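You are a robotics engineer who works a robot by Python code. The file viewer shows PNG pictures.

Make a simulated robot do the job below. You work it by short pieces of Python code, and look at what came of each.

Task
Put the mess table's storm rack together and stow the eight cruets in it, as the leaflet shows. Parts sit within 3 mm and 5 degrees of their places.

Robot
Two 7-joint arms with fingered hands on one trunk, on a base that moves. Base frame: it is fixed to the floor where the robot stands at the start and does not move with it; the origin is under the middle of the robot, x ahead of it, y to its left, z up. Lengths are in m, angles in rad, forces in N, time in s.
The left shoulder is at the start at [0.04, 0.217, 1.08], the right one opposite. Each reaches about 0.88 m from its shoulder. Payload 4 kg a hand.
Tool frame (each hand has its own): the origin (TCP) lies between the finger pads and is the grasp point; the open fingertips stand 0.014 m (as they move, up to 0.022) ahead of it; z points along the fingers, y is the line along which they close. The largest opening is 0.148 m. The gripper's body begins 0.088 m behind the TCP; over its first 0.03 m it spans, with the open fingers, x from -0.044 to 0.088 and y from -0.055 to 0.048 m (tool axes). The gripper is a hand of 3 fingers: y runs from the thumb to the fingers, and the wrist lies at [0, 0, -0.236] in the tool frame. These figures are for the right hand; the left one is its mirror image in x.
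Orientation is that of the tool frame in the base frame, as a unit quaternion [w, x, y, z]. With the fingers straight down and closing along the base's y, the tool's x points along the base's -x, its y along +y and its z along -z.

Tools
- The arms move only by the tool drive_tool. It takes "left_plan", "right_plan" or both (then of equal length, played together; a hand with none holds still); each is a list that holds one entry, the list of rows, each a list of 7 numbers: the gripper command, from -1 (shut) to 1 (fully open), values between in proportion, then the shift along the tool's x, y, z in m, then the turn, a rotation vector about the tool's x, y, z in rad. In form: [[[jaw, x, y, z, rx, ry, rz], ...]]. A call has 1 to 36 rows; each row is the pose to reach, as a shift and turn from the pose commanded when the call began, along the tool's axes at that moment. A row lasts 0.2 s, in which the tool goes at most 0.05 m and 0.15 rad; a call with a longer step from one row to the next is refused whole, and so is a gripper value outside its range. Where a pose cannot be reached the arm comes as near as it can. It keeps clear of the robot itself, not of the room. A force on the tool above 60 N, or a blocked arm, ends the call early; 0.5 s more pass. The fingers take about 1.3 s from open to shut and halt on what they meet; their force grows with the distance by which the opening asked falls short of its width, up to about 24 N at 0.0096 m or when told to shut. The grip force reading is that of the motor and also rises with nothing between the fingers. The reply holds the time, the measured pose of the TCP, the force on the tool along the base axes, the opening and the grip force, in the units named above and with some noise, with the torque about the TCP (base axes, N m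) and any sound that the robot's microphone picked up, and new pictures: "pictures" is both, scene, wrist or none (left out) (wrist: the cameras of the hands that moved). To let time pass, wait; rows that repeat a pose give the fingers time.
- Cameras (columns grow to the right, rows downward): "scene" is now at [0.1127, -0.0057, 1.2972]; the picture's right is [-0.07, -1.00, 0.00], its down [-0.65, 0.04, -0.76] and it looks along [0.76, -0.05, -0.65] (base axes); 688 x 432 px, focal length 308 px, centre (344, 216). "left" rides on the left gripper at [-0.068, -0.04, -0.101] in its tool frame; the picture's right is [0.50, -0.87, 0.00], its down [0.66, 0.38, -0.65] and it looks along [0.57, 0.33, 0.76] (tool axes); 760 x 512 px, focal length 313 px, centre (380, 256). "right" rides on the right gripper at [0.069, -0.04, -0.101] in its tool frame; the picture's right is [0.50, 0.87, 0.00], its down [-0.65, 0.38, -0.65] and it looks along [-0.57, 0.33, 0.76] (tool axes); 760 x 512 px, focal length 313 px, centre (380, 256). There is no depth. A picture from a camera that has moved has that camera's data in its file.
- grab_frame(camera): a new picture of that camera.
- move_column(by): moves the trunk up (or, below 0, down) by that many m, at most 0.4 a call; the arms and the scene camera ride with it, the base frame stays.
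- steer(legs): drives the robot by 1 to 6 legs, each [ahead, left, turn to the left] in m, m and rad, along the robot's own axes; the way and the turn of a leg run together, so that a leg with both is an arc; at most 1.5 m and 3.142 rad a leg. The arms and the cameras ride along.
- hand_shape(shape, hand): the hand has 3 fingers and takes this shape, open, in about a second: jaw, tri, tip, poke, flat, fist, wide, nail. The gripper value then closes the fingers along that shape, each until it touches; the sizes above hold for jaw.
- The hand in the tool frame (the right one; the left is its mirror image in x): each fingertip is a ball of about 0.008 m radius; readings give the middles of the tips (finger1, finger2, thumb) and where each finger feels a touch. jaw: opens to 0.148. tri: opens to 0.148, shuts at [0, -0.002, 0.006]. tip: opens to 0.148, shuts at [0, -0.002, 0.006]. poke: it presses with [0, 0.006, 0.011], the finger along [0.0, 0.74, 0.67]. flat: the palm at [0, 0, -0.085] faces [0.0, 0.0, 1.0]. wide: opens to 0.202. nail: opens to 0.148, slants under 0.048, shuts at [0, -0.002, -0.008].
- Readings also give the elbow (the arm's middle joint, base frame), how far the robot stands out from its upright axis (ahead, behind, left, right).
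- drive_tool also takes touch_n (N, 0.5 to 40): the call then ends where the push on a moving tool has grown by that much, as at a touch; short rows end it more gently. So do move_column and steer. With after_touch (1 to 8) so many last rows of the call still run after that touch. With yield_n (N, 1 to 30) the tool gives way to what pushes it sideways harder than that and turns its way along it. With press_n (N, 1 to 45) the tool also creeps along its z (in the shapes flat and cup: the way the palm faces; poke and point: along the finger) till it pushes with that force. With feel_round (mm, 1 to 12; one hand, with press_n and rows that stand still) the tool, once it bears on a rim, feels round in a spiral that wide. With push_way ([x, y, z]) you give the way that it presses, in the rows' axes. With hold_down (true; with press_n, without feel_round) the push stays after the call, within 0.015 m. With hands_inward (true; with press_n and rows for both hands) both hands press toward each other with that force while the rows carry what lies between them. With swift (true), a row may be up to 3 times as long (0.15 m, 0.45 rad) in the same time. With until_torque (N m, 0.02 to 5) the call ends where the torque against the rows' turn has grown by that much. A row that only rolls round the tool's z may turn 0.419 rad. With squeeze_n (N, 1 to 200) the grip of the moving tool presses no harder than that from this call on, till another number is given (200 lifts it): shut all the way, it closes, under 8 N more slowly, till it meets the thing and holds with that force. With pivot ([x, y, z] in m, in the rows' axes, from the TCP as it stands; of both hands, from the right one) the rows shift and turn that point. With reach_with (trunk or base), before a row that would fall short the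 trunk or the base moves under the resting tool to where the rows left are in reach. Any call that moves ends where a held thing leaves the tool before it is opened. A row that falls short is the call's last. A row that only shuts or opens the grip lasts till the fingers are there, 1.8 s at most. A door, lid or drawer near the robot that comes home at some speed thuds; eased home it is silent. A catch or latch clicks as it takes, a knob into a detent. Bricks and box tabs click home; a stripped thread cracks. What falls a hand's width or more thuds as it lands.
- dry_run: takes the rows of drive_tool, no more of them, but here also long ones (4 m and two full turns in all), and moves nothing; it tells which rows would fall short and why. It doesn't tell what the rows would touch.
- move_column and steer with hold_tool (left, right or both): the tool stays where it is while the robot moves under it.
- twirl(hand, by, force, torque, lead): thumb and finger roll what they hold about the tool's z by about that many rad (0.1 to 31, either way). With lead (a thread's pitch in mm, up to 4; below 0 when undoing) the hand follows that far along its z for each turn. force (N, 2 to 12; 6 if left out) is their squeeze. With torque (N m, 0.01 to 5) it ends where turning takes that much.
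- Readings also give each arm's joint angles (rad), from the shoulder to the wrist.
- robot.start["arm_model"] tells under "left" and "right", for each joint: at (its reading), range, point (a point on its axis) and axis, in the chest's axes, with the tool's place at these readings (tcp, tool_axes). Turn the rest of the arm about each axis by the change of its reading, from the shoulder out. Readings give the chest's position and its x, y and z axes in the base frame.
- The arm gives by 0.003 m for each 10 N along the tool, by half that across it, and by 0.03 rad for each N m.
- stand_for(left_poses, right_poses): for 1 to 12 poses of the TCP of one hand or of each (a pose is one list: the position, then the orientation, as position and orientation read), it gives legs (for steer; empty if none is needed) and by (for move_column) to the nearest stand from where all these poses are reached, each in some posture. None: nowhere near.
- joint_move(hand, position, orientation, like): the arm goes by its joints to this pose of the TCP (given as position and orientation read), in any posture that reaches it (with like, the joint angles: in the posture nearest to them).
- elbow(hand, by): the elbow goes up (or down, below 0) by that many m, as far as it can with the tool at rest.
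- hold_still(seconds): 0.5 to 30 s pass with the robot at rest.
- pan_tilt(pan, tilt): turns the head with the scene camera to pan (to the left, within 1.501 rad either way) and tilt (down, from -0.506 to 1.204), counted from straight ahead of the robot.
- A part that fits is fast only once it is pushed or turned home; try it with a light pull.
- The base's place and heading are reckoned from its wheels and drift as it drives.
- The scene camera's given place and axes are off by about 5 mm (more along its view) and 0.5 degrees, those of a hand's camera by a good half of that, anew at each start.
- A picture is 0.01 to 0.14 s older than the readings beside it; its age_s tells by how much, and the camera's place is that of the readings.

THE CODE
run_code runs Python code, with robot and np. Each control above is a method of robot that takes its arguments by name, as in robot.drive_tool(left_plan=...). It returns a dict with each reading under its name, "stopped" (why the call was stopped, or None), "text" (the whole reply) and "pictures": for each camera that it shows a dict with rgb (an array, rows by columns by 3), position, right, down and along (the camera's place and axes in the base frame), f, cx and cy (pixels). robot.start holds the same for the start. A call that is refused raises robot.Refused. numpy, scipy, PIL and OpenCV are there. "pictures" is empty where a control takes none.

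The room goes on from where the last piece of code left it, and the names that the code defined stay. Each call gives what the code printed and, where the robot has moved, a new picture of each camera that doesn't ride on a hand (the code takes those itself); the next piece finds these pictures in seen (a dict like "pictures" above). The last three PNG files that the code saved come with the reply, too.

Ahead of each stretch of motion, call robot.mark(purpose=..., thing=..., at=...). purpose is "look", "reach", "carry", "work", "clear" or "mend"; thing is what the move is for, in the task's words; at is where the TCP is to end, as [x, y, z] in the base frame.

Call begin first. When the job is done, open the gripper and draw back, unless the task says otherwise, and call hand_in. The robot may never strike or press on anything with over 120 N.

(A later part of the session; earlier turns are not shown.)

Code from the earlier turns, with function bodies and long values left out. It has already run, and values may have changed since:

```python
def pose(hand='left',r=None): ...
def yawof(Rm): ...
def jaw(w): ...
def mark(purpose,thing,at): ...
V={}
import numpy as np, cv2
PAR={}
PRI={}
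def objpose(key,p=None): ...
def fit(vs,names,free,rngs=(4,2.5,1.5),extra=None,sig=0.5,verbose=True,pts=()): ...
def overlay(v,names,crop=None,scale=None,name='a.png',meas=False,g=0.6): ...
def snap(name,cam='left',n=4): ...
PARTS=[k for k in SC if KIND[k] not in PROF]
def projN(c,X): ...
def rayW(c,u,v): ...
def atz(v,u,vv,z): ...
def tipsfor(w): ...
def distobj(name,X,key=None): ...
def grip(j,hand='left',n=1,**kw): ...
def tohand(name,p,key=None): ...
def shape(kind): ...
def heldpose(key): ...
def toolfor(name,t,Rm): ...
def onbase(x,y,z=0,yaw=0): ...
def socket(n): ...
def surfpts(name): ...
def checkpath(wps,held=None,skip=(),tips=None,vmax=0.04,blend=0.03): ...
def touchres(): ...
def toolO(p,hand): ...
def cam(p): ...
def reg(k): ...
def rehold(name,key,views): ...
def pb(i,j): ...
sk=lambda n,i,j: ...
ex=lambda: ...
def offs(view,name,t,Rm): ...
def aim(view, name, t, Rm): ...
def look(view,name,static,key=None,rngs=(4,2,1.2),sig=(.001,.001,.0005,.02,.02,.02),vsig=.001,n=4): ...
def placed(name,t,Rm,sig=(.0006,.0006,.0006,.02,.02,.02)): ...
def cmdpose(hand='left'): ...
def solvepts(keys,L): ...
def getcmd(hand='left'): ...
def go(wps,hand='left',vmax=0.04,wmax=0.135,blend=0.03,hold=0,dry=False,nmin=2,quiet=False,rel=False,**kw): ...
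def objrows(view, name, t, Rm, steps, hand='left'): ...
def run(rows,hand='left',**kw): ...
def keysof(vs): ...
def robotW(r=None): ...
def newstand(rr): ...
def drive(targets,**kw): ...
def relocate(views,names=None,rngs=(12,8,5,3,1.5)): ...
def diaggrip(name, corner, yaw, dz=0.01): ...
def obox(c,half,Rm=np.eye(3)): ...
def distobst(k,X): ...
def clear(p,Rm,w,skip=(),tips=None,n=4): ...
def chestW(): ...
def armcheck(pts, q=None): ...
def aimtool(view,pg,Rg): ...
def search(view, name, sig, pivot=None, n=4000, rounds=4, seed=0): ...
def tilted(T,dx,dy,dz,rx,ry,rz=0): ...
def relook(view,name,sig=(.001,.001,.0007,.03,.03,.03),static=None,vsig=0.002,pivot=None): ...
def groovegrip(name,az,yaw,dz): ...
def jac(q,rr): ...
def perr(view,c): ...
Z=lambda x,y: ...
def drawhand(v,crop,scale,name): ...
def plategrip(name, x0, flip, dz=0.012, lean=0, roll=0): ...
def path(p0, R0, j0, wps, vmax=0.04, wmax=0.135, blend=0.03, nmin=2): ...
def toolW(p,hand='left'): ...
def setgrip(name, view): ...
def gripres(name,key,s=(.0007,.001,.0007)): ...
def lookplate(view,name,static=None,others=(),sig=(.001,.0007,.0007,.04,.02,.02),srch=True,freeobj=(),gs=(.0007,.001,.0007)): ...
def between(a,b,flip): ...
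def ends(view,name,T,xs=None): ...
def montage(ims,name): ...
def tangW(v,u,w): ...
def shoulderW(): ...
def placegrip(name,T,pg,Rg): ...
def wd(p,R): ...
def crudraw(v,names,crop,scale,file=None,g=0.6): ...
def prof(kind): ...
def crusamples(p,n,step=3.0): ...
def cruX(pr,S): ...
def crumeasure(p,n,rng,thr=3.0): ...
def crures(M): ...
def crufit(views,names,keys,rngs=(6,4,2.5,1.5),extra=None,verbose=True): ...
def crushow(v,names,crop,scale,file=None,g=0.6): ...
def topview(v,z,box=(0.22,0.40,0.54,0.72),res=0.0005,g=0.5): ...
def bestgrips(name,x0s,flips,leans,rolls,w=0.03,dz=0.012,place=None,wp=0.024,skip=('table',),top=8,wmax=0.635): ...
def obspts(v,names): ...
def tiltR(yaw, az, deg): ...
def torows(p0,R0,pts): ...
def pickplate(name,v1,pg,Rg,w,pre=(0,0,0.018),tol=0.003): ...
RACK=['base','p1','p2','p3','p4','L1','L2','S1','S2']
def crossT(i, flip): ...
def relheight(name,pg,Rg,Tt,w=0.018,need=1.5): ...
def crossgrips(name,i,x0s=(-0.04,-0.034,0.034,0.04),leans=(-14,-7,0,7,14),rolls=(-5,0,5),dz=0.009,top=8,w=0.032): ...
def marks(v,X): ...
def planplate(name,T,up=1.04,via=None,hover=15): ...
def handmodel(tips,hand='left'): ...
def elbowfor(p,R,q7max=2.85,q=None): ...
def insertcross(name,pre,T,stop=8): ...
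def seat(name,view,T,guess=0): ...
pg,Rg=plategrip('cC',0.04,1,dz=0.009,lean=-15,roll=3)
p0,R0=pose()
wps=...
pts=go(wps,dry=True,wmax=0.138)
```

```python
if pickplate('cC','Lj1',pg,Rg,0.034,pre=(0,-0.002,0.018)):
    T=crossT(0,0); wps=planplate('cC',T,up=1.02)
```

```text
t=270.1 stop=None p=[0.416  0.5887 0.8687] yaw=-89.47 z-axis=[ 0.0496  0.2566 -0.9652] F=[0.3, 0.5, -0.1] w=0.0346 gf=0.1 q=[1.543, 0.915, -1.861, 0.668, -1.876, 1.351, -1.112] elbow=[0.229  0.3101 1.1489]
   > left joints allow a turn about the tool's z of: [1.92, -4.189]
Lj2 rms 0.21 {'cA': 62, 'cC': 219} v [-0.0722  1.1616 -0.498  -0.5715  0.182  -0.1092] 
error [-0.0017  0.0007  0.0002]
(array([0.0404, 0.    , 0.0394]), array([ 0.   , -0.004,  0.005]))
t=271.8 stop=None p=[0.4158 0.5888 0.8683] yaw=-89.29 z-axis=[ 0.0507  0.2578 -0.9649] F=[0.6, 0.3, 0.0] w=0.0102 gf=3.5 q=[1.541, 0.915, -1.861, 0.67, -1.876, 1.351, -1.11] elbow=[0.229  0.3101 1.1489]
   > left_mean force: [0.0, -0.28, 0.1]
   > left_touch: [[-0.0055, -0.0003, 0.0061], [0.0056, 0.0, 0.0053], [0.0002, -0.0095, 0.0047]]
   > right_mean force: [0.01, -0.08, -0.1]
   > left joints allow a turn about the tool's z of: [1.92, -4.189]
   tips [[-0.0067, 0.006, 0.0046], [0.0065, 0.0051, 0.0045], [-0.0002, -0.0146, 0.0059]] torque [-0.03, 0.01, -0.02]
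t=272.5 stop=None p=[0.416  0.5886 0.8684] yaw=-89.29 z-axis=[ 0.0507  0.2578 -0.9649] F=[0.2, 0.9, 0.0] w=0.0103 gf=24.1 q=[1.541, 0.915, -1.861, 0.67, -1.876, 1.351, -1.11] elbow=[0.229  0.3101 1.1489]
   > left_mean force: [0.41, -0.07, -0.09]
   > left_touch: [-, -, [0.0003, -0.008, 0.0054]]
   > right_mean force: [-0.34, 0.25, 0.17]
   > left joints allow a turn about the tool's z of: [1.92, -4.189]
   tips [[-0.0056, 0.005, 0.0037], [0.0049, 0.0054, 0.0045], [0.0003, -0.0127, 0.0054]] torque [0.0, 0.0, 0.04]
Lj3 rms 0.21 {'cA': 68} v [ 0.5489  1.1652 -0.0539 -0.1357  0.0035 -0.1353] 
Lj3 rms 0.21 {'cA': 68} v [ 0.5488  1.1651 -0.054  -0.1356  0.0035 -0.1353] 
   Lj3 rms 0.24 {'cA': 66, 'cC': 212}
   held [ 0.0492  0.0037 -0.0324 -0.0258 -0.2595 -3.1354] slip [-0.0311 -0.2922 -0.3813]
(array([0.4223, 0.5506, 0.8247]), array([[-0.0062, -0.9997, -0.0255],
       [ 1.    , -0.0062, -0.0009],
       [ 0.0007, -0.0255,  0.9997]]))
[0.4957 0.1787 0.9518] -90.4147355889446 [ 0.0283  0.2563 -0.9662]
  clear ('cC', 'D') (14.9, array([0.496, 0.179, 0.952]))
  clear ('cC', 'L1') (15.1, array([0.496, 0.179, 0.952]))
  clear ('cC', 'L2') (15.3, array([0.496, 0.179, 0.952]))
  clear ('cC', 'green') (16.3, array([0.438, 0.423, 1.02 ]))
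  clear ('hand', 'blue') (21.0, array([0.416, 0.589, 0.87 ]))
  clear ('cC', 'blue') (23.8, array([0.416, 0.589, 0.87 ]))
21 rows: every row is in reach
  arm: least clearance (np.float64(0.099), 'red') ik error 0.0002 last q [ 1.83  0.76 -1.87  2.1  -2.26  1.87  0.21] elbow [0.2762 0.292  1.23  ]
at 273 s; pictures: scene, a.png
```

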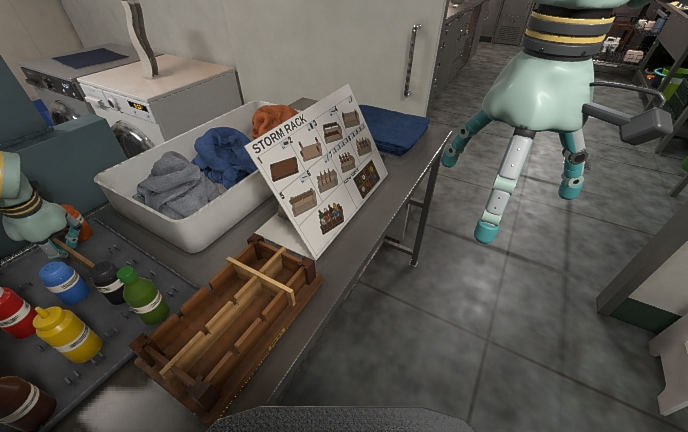

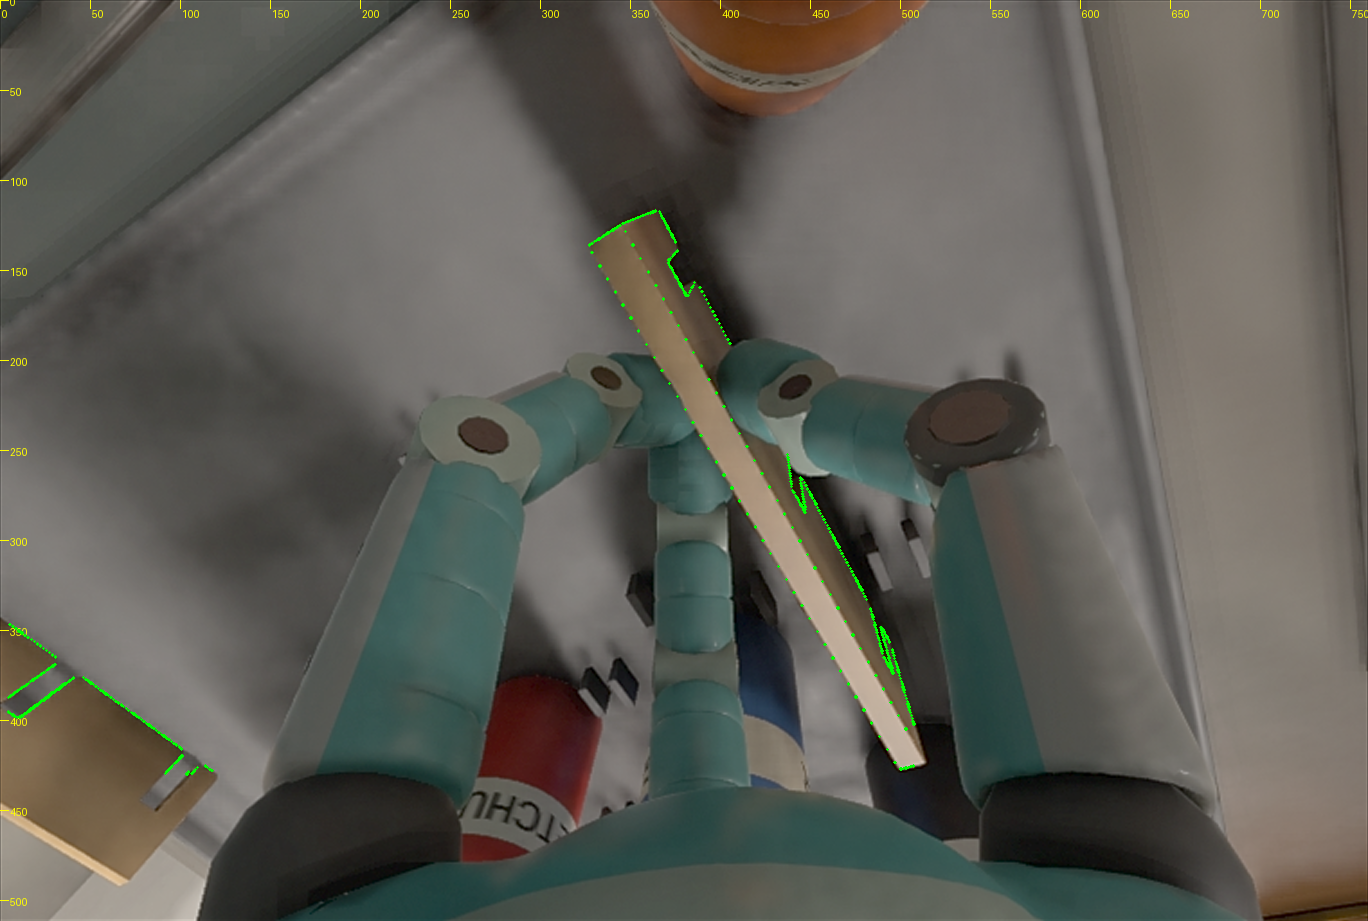

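```python
wps=planplate('cC',T,up=1.04)
if 'short' not in robot.dry_run(left_plan=[torows(*getcmd(),path(*getcmd(),-1,wps))])['text'].split('\nleft fingertips')[0]:
    mark('carry','second cross divider',toolfor('cC',*T)[0])
    go(wps)
    lookplate('Lj4','cC',others=('scene','right'),sig=(.001,.0007,.0007,.03,.04,.02))
    ends('Lj4','cC',tilted(T,0,0,47.2+15,0,0),xs=(-0.068,0,0.068)); print(getcmd()[0]-pose()[0])
    overlay('Lj4',PARTS,(0,0,760,512),1.8,'a.png'); overlay('Sj4',PARTS,(130,200,340,420),5,'b.png')
```

```text
[0.4957 0.1787 0.9518] -90.4147355889446 [ 0.0283  0.2563 -0.9662]
  clear ('cC', 'D') (14.9, array([0.496, 0.179, 0.952]))
  clear ('cC', 'L1') (15.1, array([0.496, 0.179, 0.952]))
  clear ('cC', 'L2') (15.3, array([0.496, 0.179, 0.952]))
  clear ('hand', 'blue') (21.0, array([0.416, 0.589, 0.871]))
  clear ('cC', 'blue') (23.8, array([0.416, 0.589, 0.871]))
  clear ('cC', 'orange') (28.9, array([0.416, 0.589, 0.871]))
22 rows: every row is in reach
  arm: least clearance (np.float64(0.099), 'red') ik error 0.0002 last q [ 1.83  0.76 -1.87  2.1  -2.27  1.88  0.21] elbow [0.2761 0.2921 1.2297]
t=278.0 stop=None p=[0.4958 0.1791 0.9532] yaw=-90.31 z-axis=[ 0.0304  0.2603 -0.9651] F=[-0.1, 0.5, 0.3] w=0.0103 gf=24.1 q=[1.85, 0.766, -1.871, 2.128, -2.26, 1.878, 0.218] elbow=[0.2729 0.2925 1.231 ]
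   > left_touch: [-, -, [-0.001, -0.0083, 0.0049]]
   > left joints allow a turn about the tool's z of: [3.491, -3.316]
Lj4 rms 0.35 {'base': 51, 'p1': 8, 'p2': 39, 'p3': 181, 'p4': 57, 'L1': 118, 'L2': 242, 'S1': 47, 'S2': 183, 'D': 177, 'cB': 95} v [-0.8135  0.5811 -0.8778 -1.7297  1.2955  0.7111] 
   Lj4 rms 0.32 {'base': 51, 'p1': 8, 'p2': 39, 'p3': 178, 'p4': 57, 'L1': 118, 'L2': 243, 'S1': 45, 'S2': 183, 'D': 174, 'cB': 95, 'cC': 204}
   Sj4 rms 0.24 {'base': 98, 'p1': 28, 'p2': 33, 'p3': 31, 'p4': 30, 'L1': 144, 'L2': 94, 'S1': 40, 'S2': 40, 'D': 162, 'cB': 80, 'cC': 84}
   Rj4 rms 0.20 {'base': 64, 'p2': 54, 'p3': 28, 'p4': 24, 'L1': 66, 'L2': 28, 'S1': 13, 'S2': 12, 'D': 80, 'cB': 67}
   held [ 0.048   0.0035 -0.0333 -0.0243 -0.2288 -3.1463] slip [-0.3016 -0.5172 -0.9135]
   x=-0.068 at [0.5   0.071 0.908] off [-1.3996  2.4603 -2.3038]
   x=+0.000 at [0.5   0.139 0.908] off [-0.7324  2.4215 -0.1261]
   x=+0.068 at [0.5   0.207 0.908] off [-0.0651  2.3826  2.0516]
   turn [ 1.8345 -0.1155 -0.5642]
[-0.0002 -0.0004 -0.0014]
at 278 s; pictures: scene, a.png, b.png
```

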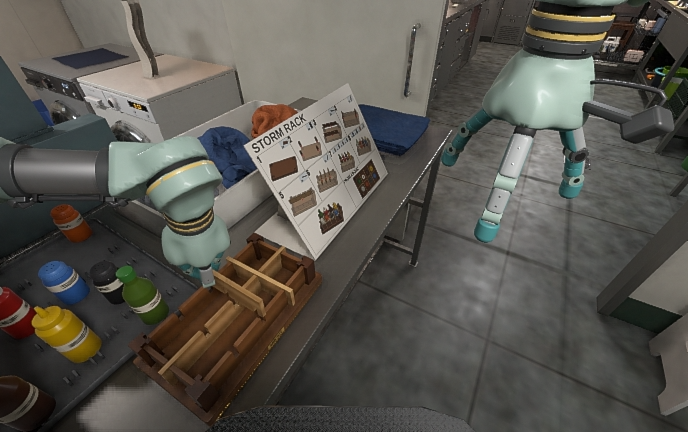

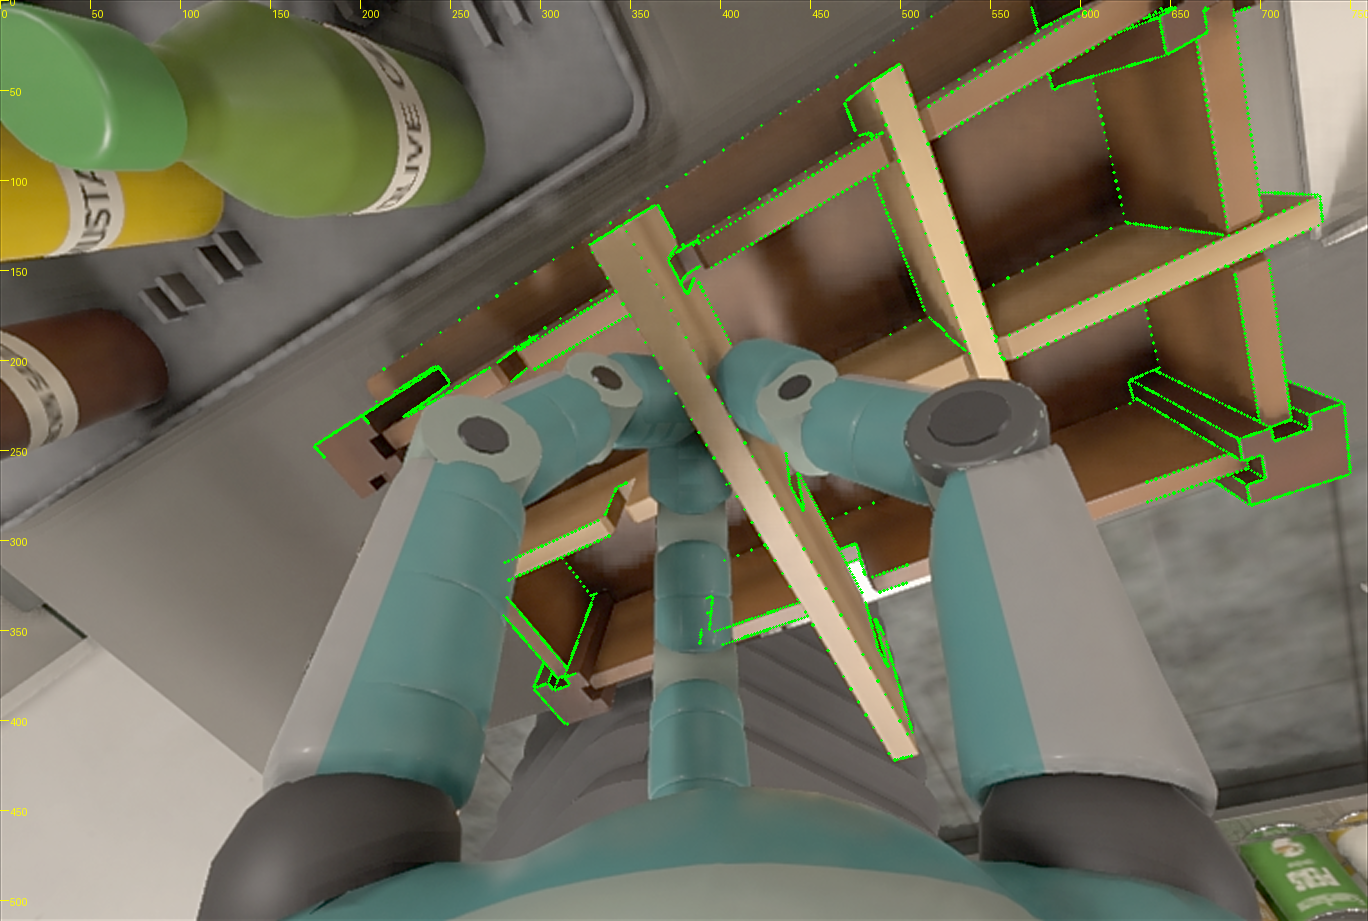

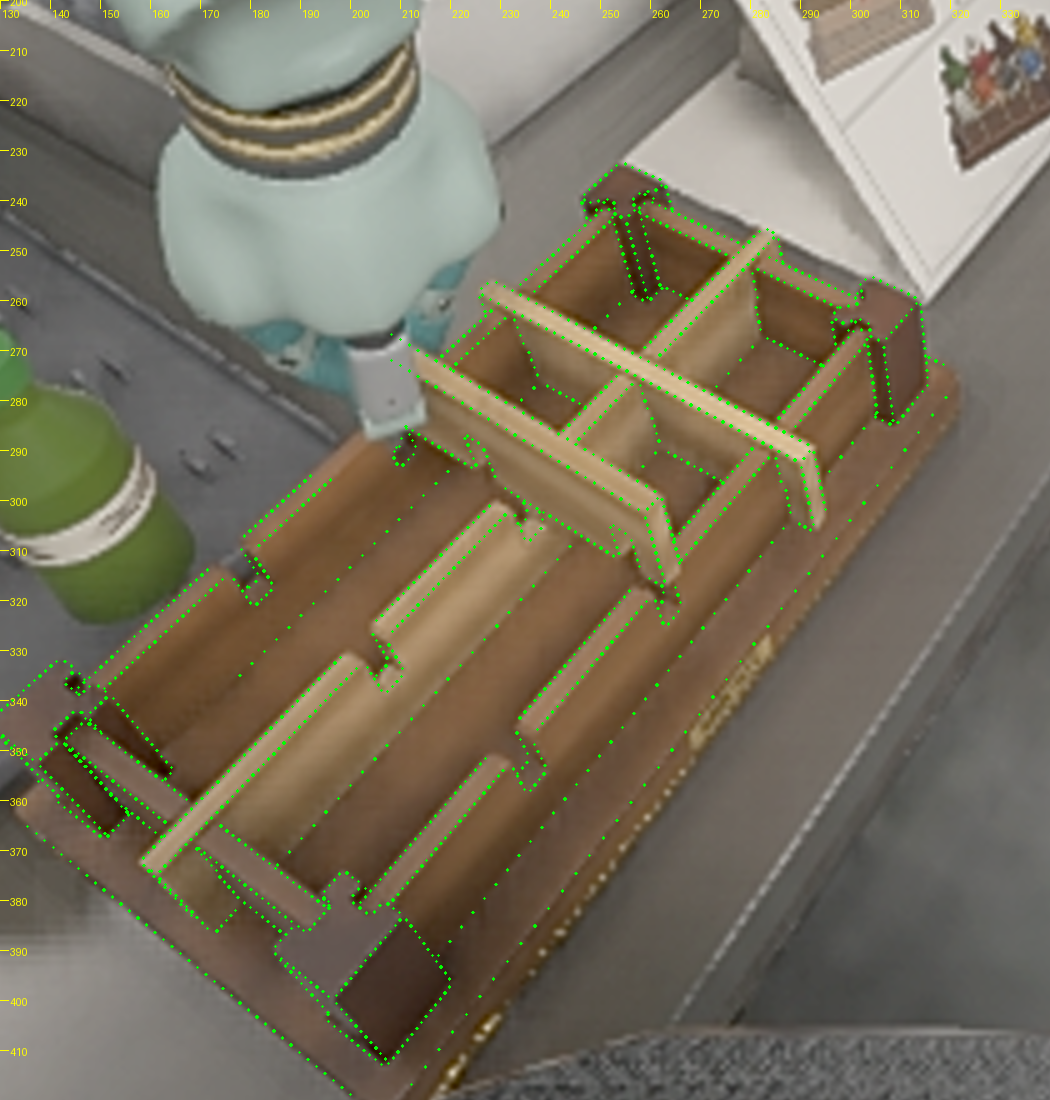

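```python
def insertcross(name,pre,T,stop=8):
    pa,Ra=aim(pre+'4',name,*tilted(T,0,0,47.2+4,0,0))
    go([(pa,Ra,-1,0.007)])
    lookplate(pre+'5',name,others=('scene','right'))
    ends(pre+'5',name,tilted(T,0,0,47.2+4,0,0),xs=(-0.068,0.068))
    e=offs(pre+'5',name,*tilted(T,0,0,47.2+4,0,0)); lag=objpose('b_base')[1].T@(getcmd()[0]-pose()[0])*1000; print('   lag',lag)
    if np.abs(e[0][:2]).max()>2 or np.abs(e[1]).max()>1: return False
    dx,dy=-lag[:2]/2
    pa,Ra=aim(pre+'5',name,*tilted(T,dx,dy,stop,0,0)); pm,_=aim(pre+'5',name,*tilted(T,dx,dy,47.2,0,0))
    go([(pm,Ra,-1,0.003),(pa,Ra,-1)],rel=True,vmax=0.0045,touch_n=5,blend=0.003)
    lookplate(pre+'6',name,others=('scene','right'))
    ends(pre+'6',name,T,xs=(-0.068,0.068))
    print(clear(*toolW(V[pre+'6']),0.008,n=2),clear(*toolW(V[pre+'6']),0.017,n=2))
    overlay(pre+'6',PARTS,(0,0,760,512),1.8,'a.png'); overlay('S'+pre[1]+'6',PARTS,(130,200,340,420),5,'b.png'); return True
insertcross('cC','Lj',T,stop=11)
```

```text
t=279.1 stop=None p=[0.4954 0.1792 0.9413] yaw=-89.80 z-axis=[ 0.0256  0.2331 -0.9721] F=[0.6, 1.0, -0.8] w=0.0103 gf=24.4 q=[1.815, 0.773, -1.864, 2.115, -2.258, 1.85, 0.227] elbow=[0.2721 0.2959 1.2218]
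   > left_touch: [-, -, [0.0005, -0.0081, 0.0053]]
   > left joints allow a turn about the tool's z of: [3.491, -3.316]
Lj5 rms 0.35 {'base': 55, 'p1': 27, 'p2': 63, 'p3': 168, 'p4': 48, 'L1': 122, 'L2': 253, 'S1': 35, 'S2': 182, 'D': 186, 'cB': 93} v [ 0.3921 -0.1695 -0.8541 -0.469   0.1592 -1.0319] 
   Lj5 rms 0.32 {'base': 54, 'p1': 27, 'p2': 61, 'p3': 168, 'p4': 48, 'L1': 121, 'L2': 252, 'S1': 35, 'S2': 182, 'D': 181, 'cB': 90, 'cC': 209}
   Sj5 rms 0.23 {'base': 99, 'p1': 28, 'p2': 32, 'p3': 32, 'p4': 30, 'L1': 140, 'L2': 87, 'S1': 41, 'S2': 40, 'D': 161, 'cB': 78, 'cC': 82}
   Rj5 rms 0.21 {'base': 63, 'p2': 55, 'p3': 27, 'p4': 24, 'L1': 66, 'L2': 28, 'S1': 12, 'S2': 12, 'D': 80, 'cB': 67}
   held [ 0.048   0.0035 -0.0333 -0.0243 -0.2288 -3.1464] slip [-0.2964 -0.5101 -0.8735]
   x=-0.068 at [0.5   0.071 0.897] off [ 0.2643  0.7089 -0.4882]
   x=+0.068 at [0.5   0.207 0.897] off [0.5667 0.7054 0.3936]
   turn [ 0.3711 -0.1716 -0.128 ]
   lag [ 0.8289 -1.1607 -0.1984]
t=281.7 stop=None p=[0.4961 0.1795 0.9006] yaw=-89.74 z-axis=[ 0.0241  0.2221 -0.9747] F=[-1.1, 0.8, -0.1] w=0.0103 gf=24.3 q=[1.723, 0.771, -1.883, 2.105, -2.316, 1.791, 0.274] elbow=[0.2795 0.2968 1.195 ]
   > left_touch: [-, -, [0.0, -0.0082, 0.0044]]
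   > left joints allow a turn about the tool's z of: [3.491, -3.142]
Lj6 rms 0.42 {'base': 55, 'p1': 76, 'p2': 52, 'p3': 74, 'p4': 28, 'L1': 130, 'L2': 210, 'S1': 13, 'S2': 30, 'D': 179, 'cB': 95} v [-0.1571 -1.2323 -0.1856  0.3151 -1.111  -0.1702] 
   Lj6 rms 0.36 {'base': 54, 'p1': 76, 'p2': 52, 'p3': 72, 'p4': 28, 'L1': 136, 'L2': 202, 'S1': 13, 'S2': 29, 'D': 175, 'cB': 98, 'cC': 150}
   Sj6 rms 0.22 {'base': 98, 'p1': 28, 'p2': 30, 'p3': 32, 'p4': 30, 'L1': 140, 'L2': 74, 'S1': 40, 'S2': 40, 'D': 163, 'cB': 68, 'cC': 62}
   Rj6 rms 0.21 {'base': 63, 'p2': 54, 'p3': 27, 'p4': 23, 'L1': 66, 'L2': 29, 'S1': 13, 'S2': 12, 'D': 79, 'cB': 67}
   held [ 0.0478  0.0034 -0.0335 -0.0219 -0.2281 -3.1494] slip [-0.5194 -0.4241 -0.7087]
   x=-0.068 at [0.5   0.071 0.846] off [ 0.5293 -0.2086 11.7198]
   x=+0.068 at [0.5   0.207 0.846] off [ 0.6109 -0.2098 11.1623]
   turn [-0.2352 -0.2606 -0.0338]
[('D', 2.9), ('L2', 4.3)] [('D', 0.7), ('L2', 1.8)]
at 282 s; pictures: scene, a.png, b.png
```

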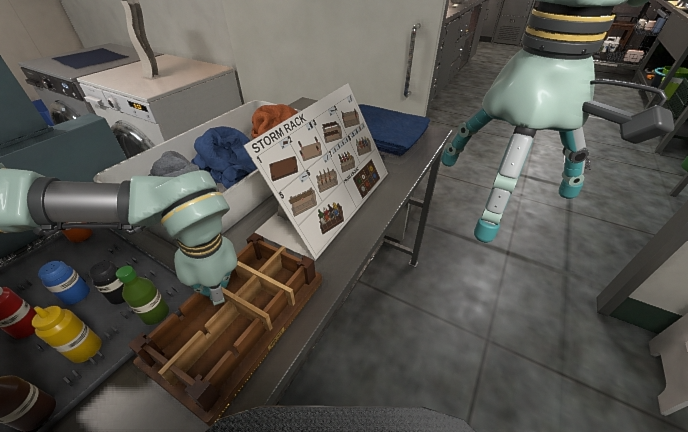

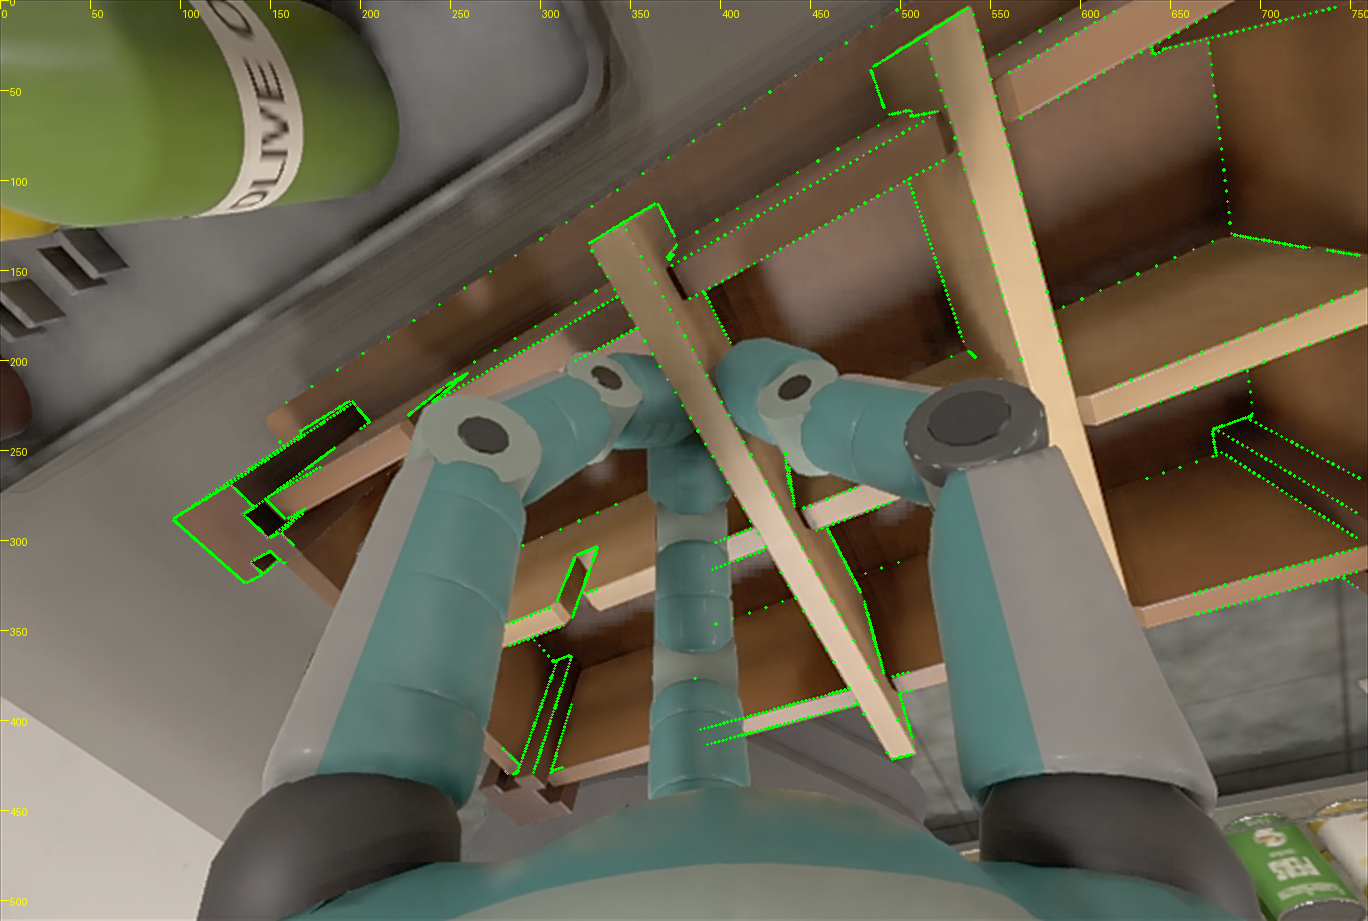

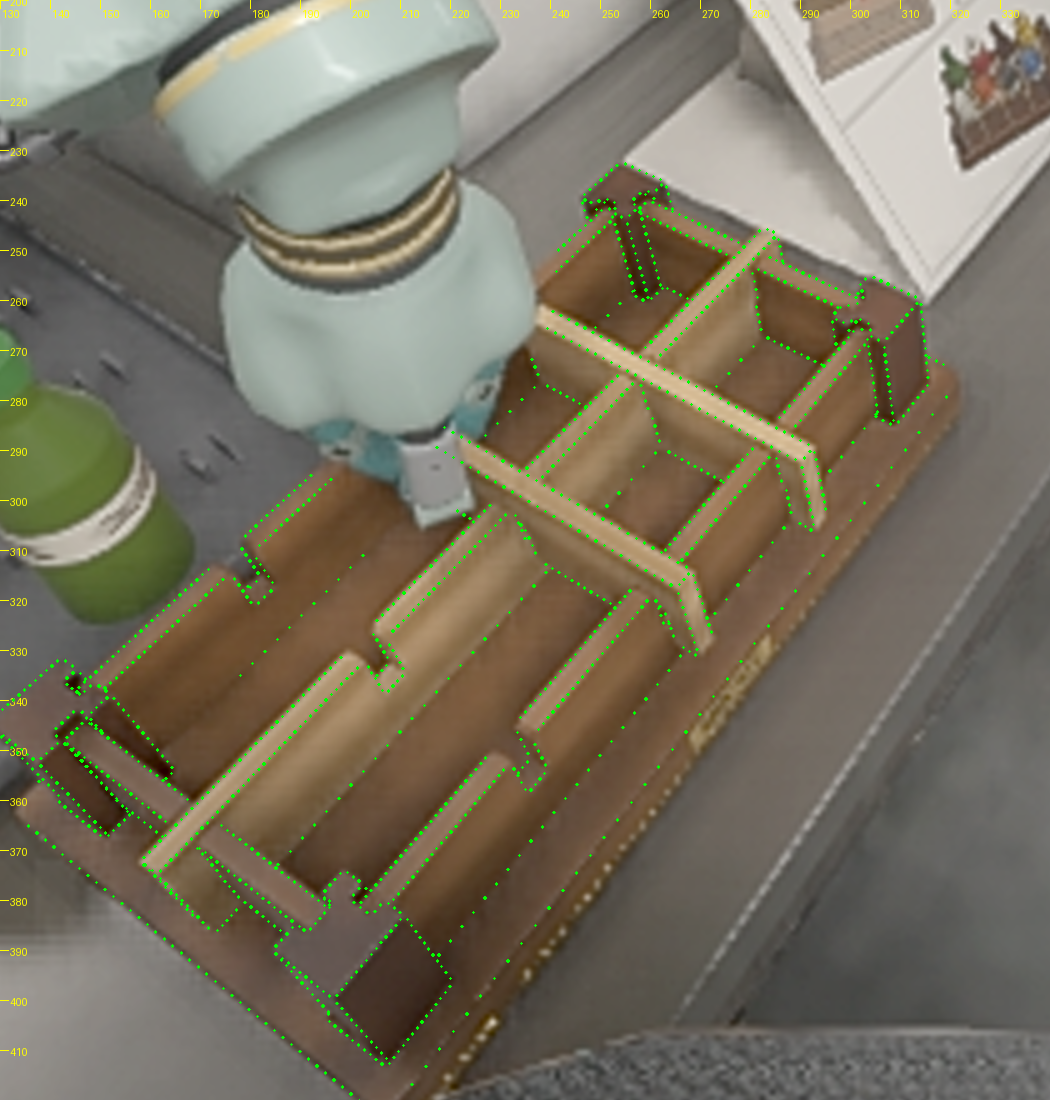

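```python
mark('clear','second cross divider',pose()[0]+[0,0,0.06])
grip(jaw(0.019))
seat('cC','Lj7',T); RACK.append('cC')
overlay('Lj7',PARTS,(200,0,700,450),2.5,'a.png'); overlay('Sj7',PARTS,(130,200,340,420),5,'b.png')
pg,Rg=plategrip('cA',-0.034,1,dz=0.009,lean=0,roll=0); print(pg,yawof(Rg),wd(pg,Rg),clear(pg,Rg,0.04,skip=('cA',)))
p0,R0=pose()
wps=[(p0+[0,0,0.008],R0,jaw(0.022),0.006),(p0+[0,0,0.035],R0,jaw(0.03),0.02),(p0+[-0.015,0.01,0.10],R0,jaw(0.04)),(np.array([0.41,0.26,1.04]),R0,jaw(0.04)),(pg+[0.03,-0.05,0.17],Rg,jaw(0.04)),(pg+[0,-0.008,0.085],Rg,None),(pg+[0,-0.002,0.04],Rg,jaw(0.04),0.015)]
checkpath(wps+[(pg,Rg,None)])
pts=go(wps+[(pg,Rg,None)],dry=True); armcheck(pts); print(max(wd(a,b) for a,b,j in pts))
```

```text
t=283.1 stop=None p=[0.4965 0.1793 0.9008] yaw=-89.65 z-axis=[ 0.0239  0.2223 -0.9747] F=[-0.6, 0.0, 0.1] w=0.0182 gf=0.0 q=[1.723, 0.771, -1.881, 2.103, -2.316, 1.791, 0.276] elbow=[0.2795 0.2968 1.195 ]
   > left_mean force: [-0.55, -0.04, -0.12]
   > right_mean force: [0.06, 0.04, -0.02]
   > left joints allow a turn about the tool's z of: [3.491, -3.142]
   tips [[-0.0129, 0.0074, 0.0054], [0.0131, 0.0073, 0.0052], [0.0007, -0.0162, 0.0045]] torque [0.0, 0.0, -0.01]
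   x=-0.068 at [0.5   0.071 0.846] off [-1.2428  0.4085  0.1033]
   x=+0.068 at [0.5   0.207 0.846] off [-1.0697  0.4082  0.1925]
   turn [ 0.0411  2.1209 -0.0722]
[0.0894 0.5673 0.8684] -86.6644834130276 0.6183663012573809 [('table', 29.2), ('box', 70.8), ('white', 75.8), ('box2', 123.0)]
  clear ('hand', 'cC') (-0.1, array([0.497, 0.179, 0.902]))
  clear ('hand', 'L2') (1.2, array([0.497, 0.179, 0.902]))
  clear ('hand', 'D') (2.4, array([0.497, 0.179, 0.902]))
  clear ('hand', 'cA') (5.1, array([0.089, 0.567, 0.872]))
  clear ('hand', 'cB') (28.8, array([0.497, 0.179, 0.902]))
  clear ('hand', 'table') (29.2, array([0.089, 0.567, 0.868]))
25 rows: every row is in reach
  arm: least clearance (np.float64(0.129), 'box') ik error 0.0002 last q [ 1.92  1.45 -2.34  0.78 -1.7   1.56 -1.65] elbow [0.0292 0.3015 1.166 ]
0.6183663012573809
at 283 s; pictures: scene, a.png, b.png
```

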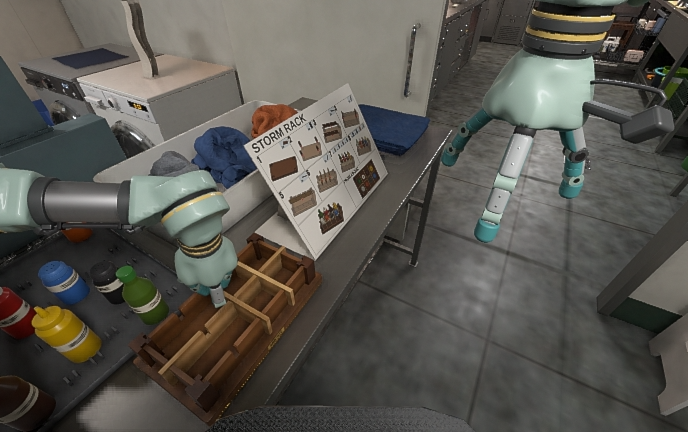

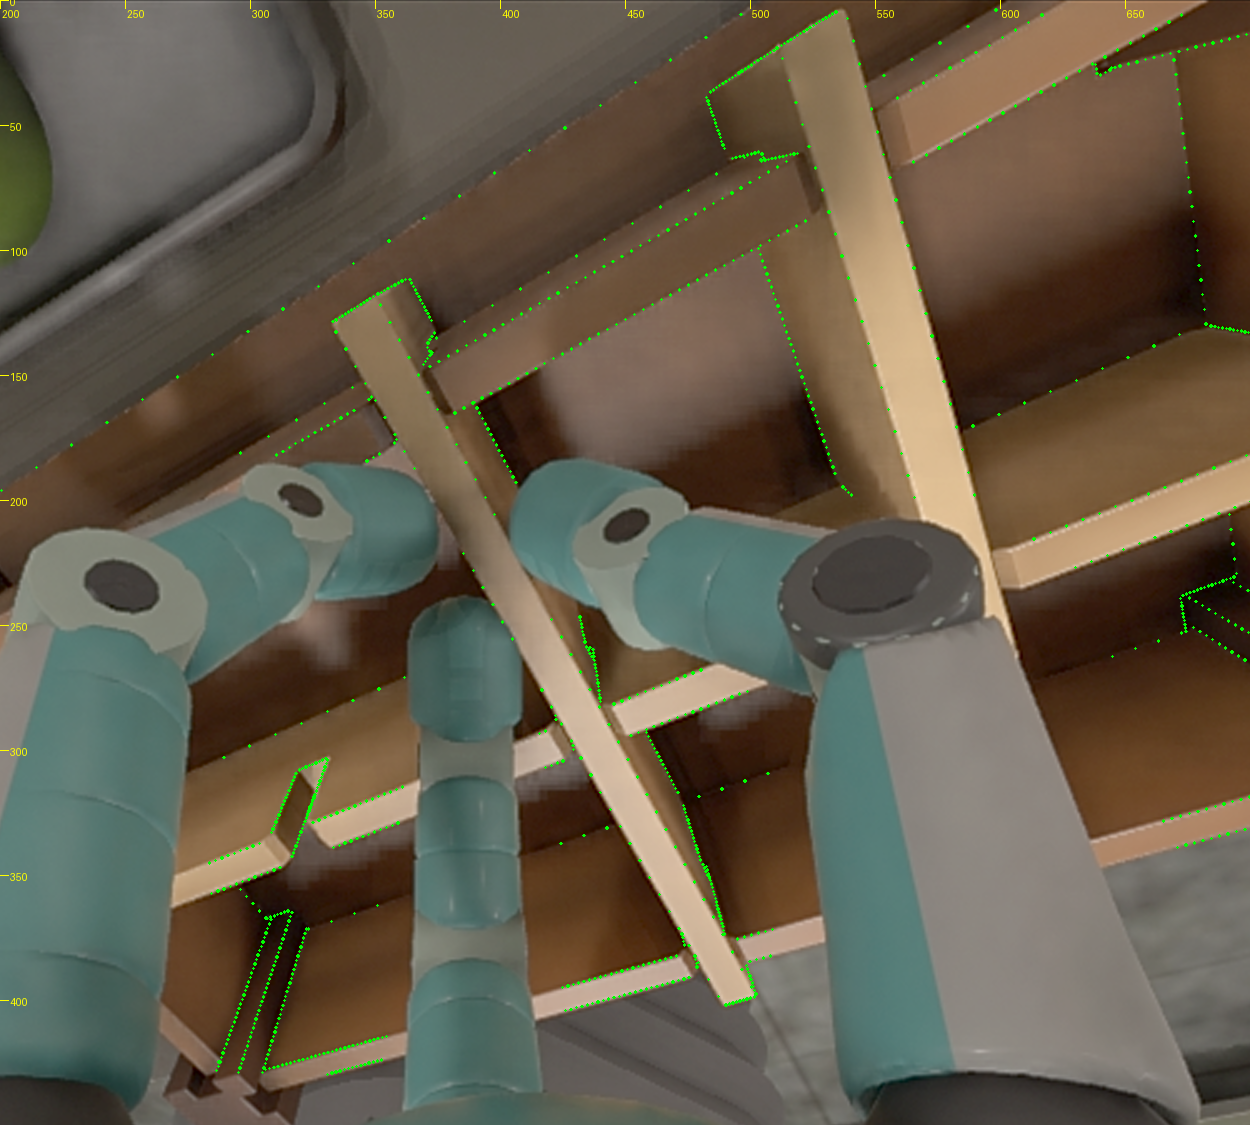

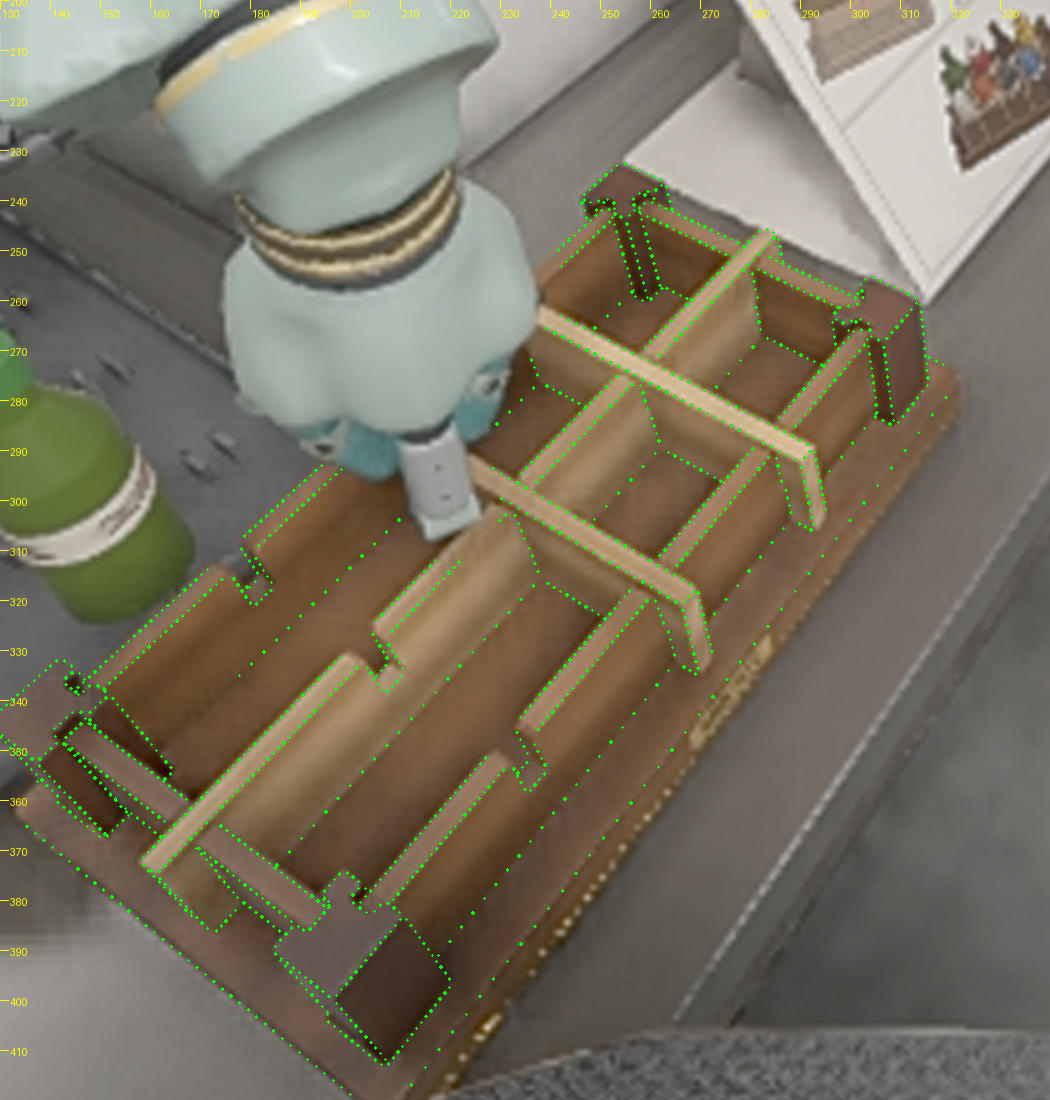

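```python
mark('reach','third cross divider',pg)
go(wps)
look('Lk1',None,[k for k in PARTS],rngs=(7,4,2),vsig=0.002)
overlay('Lk1',PARTS,(0,0,760,512),1.8,'a.png')
snap('Sk1','scene'); snap('Rk1','right')
for v in('Sk1','Rk1'): V[v]['pair']='Lk1'; PRI['v_'+v]=(np.zeros(6),np.array([.002]*3+[.002]*3))
fit(['Sk1','Rk1'],RACK,['v_Sk1','v_Rk1'],rngs=(3,2,1.2),verbose=False)
fit(['Sk1','Rk1','Lj7','Lj6'],RACK,['v_Sk1','v_Rk1','v_Lj7','v_Lj6','f_cC','f_cB','f_D','f_L1','f_L2'],rngs=(2,1.2),verbose=False)
for k in('f_cC','f_cB','f_D','f_L1','f_L2'): print(k,PAR[k])
overlay('Sk1',PARTS,(100,210,340,432),5,'b.png')
```

```text
t=289.2 stop=None p=[0.0882 0.5651 0.9089] yaw=-86.64 z-axis=[-0.0013  0.0015 -1.    ] F=[0.3, 0.2, 0.0] w=0.0404 gf=0.0 q=[1.95, 1.525, -2.065, 0.869, -2.044, 1.798, -1.684] elbow=[0.0099 0.2922 1.1665]
   > left joints allow a turn about the tool's z of: [1.222, -4.712]
Lk1 rms 0.20 {'base': 16, 'p2': 3, 'cA': 143} v [ 0.3957  0.1627 -0.2684 -0.2189 -0.7724 -0.3784] 
f_cC [ 0.4989  0.1396  0.846  -0.0014  0.04    1.5639]
f_cB [ 0.5677  0.1393  0.8462 -0.0004  0.0023  1.5664]
f_D [ 0.5001  0.1391  0.8457 -0.0001  0.002  -0.0034]
f_L1 [ 0.4997  0.0713  0.8461 -0.0003  0.0013  3.1398]
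f_L2 [ 0.5001  0.2071  0.8459  0.0043  0.0007 -0.0018]
at 289 s; pictures: scene, a.png, b.png
```

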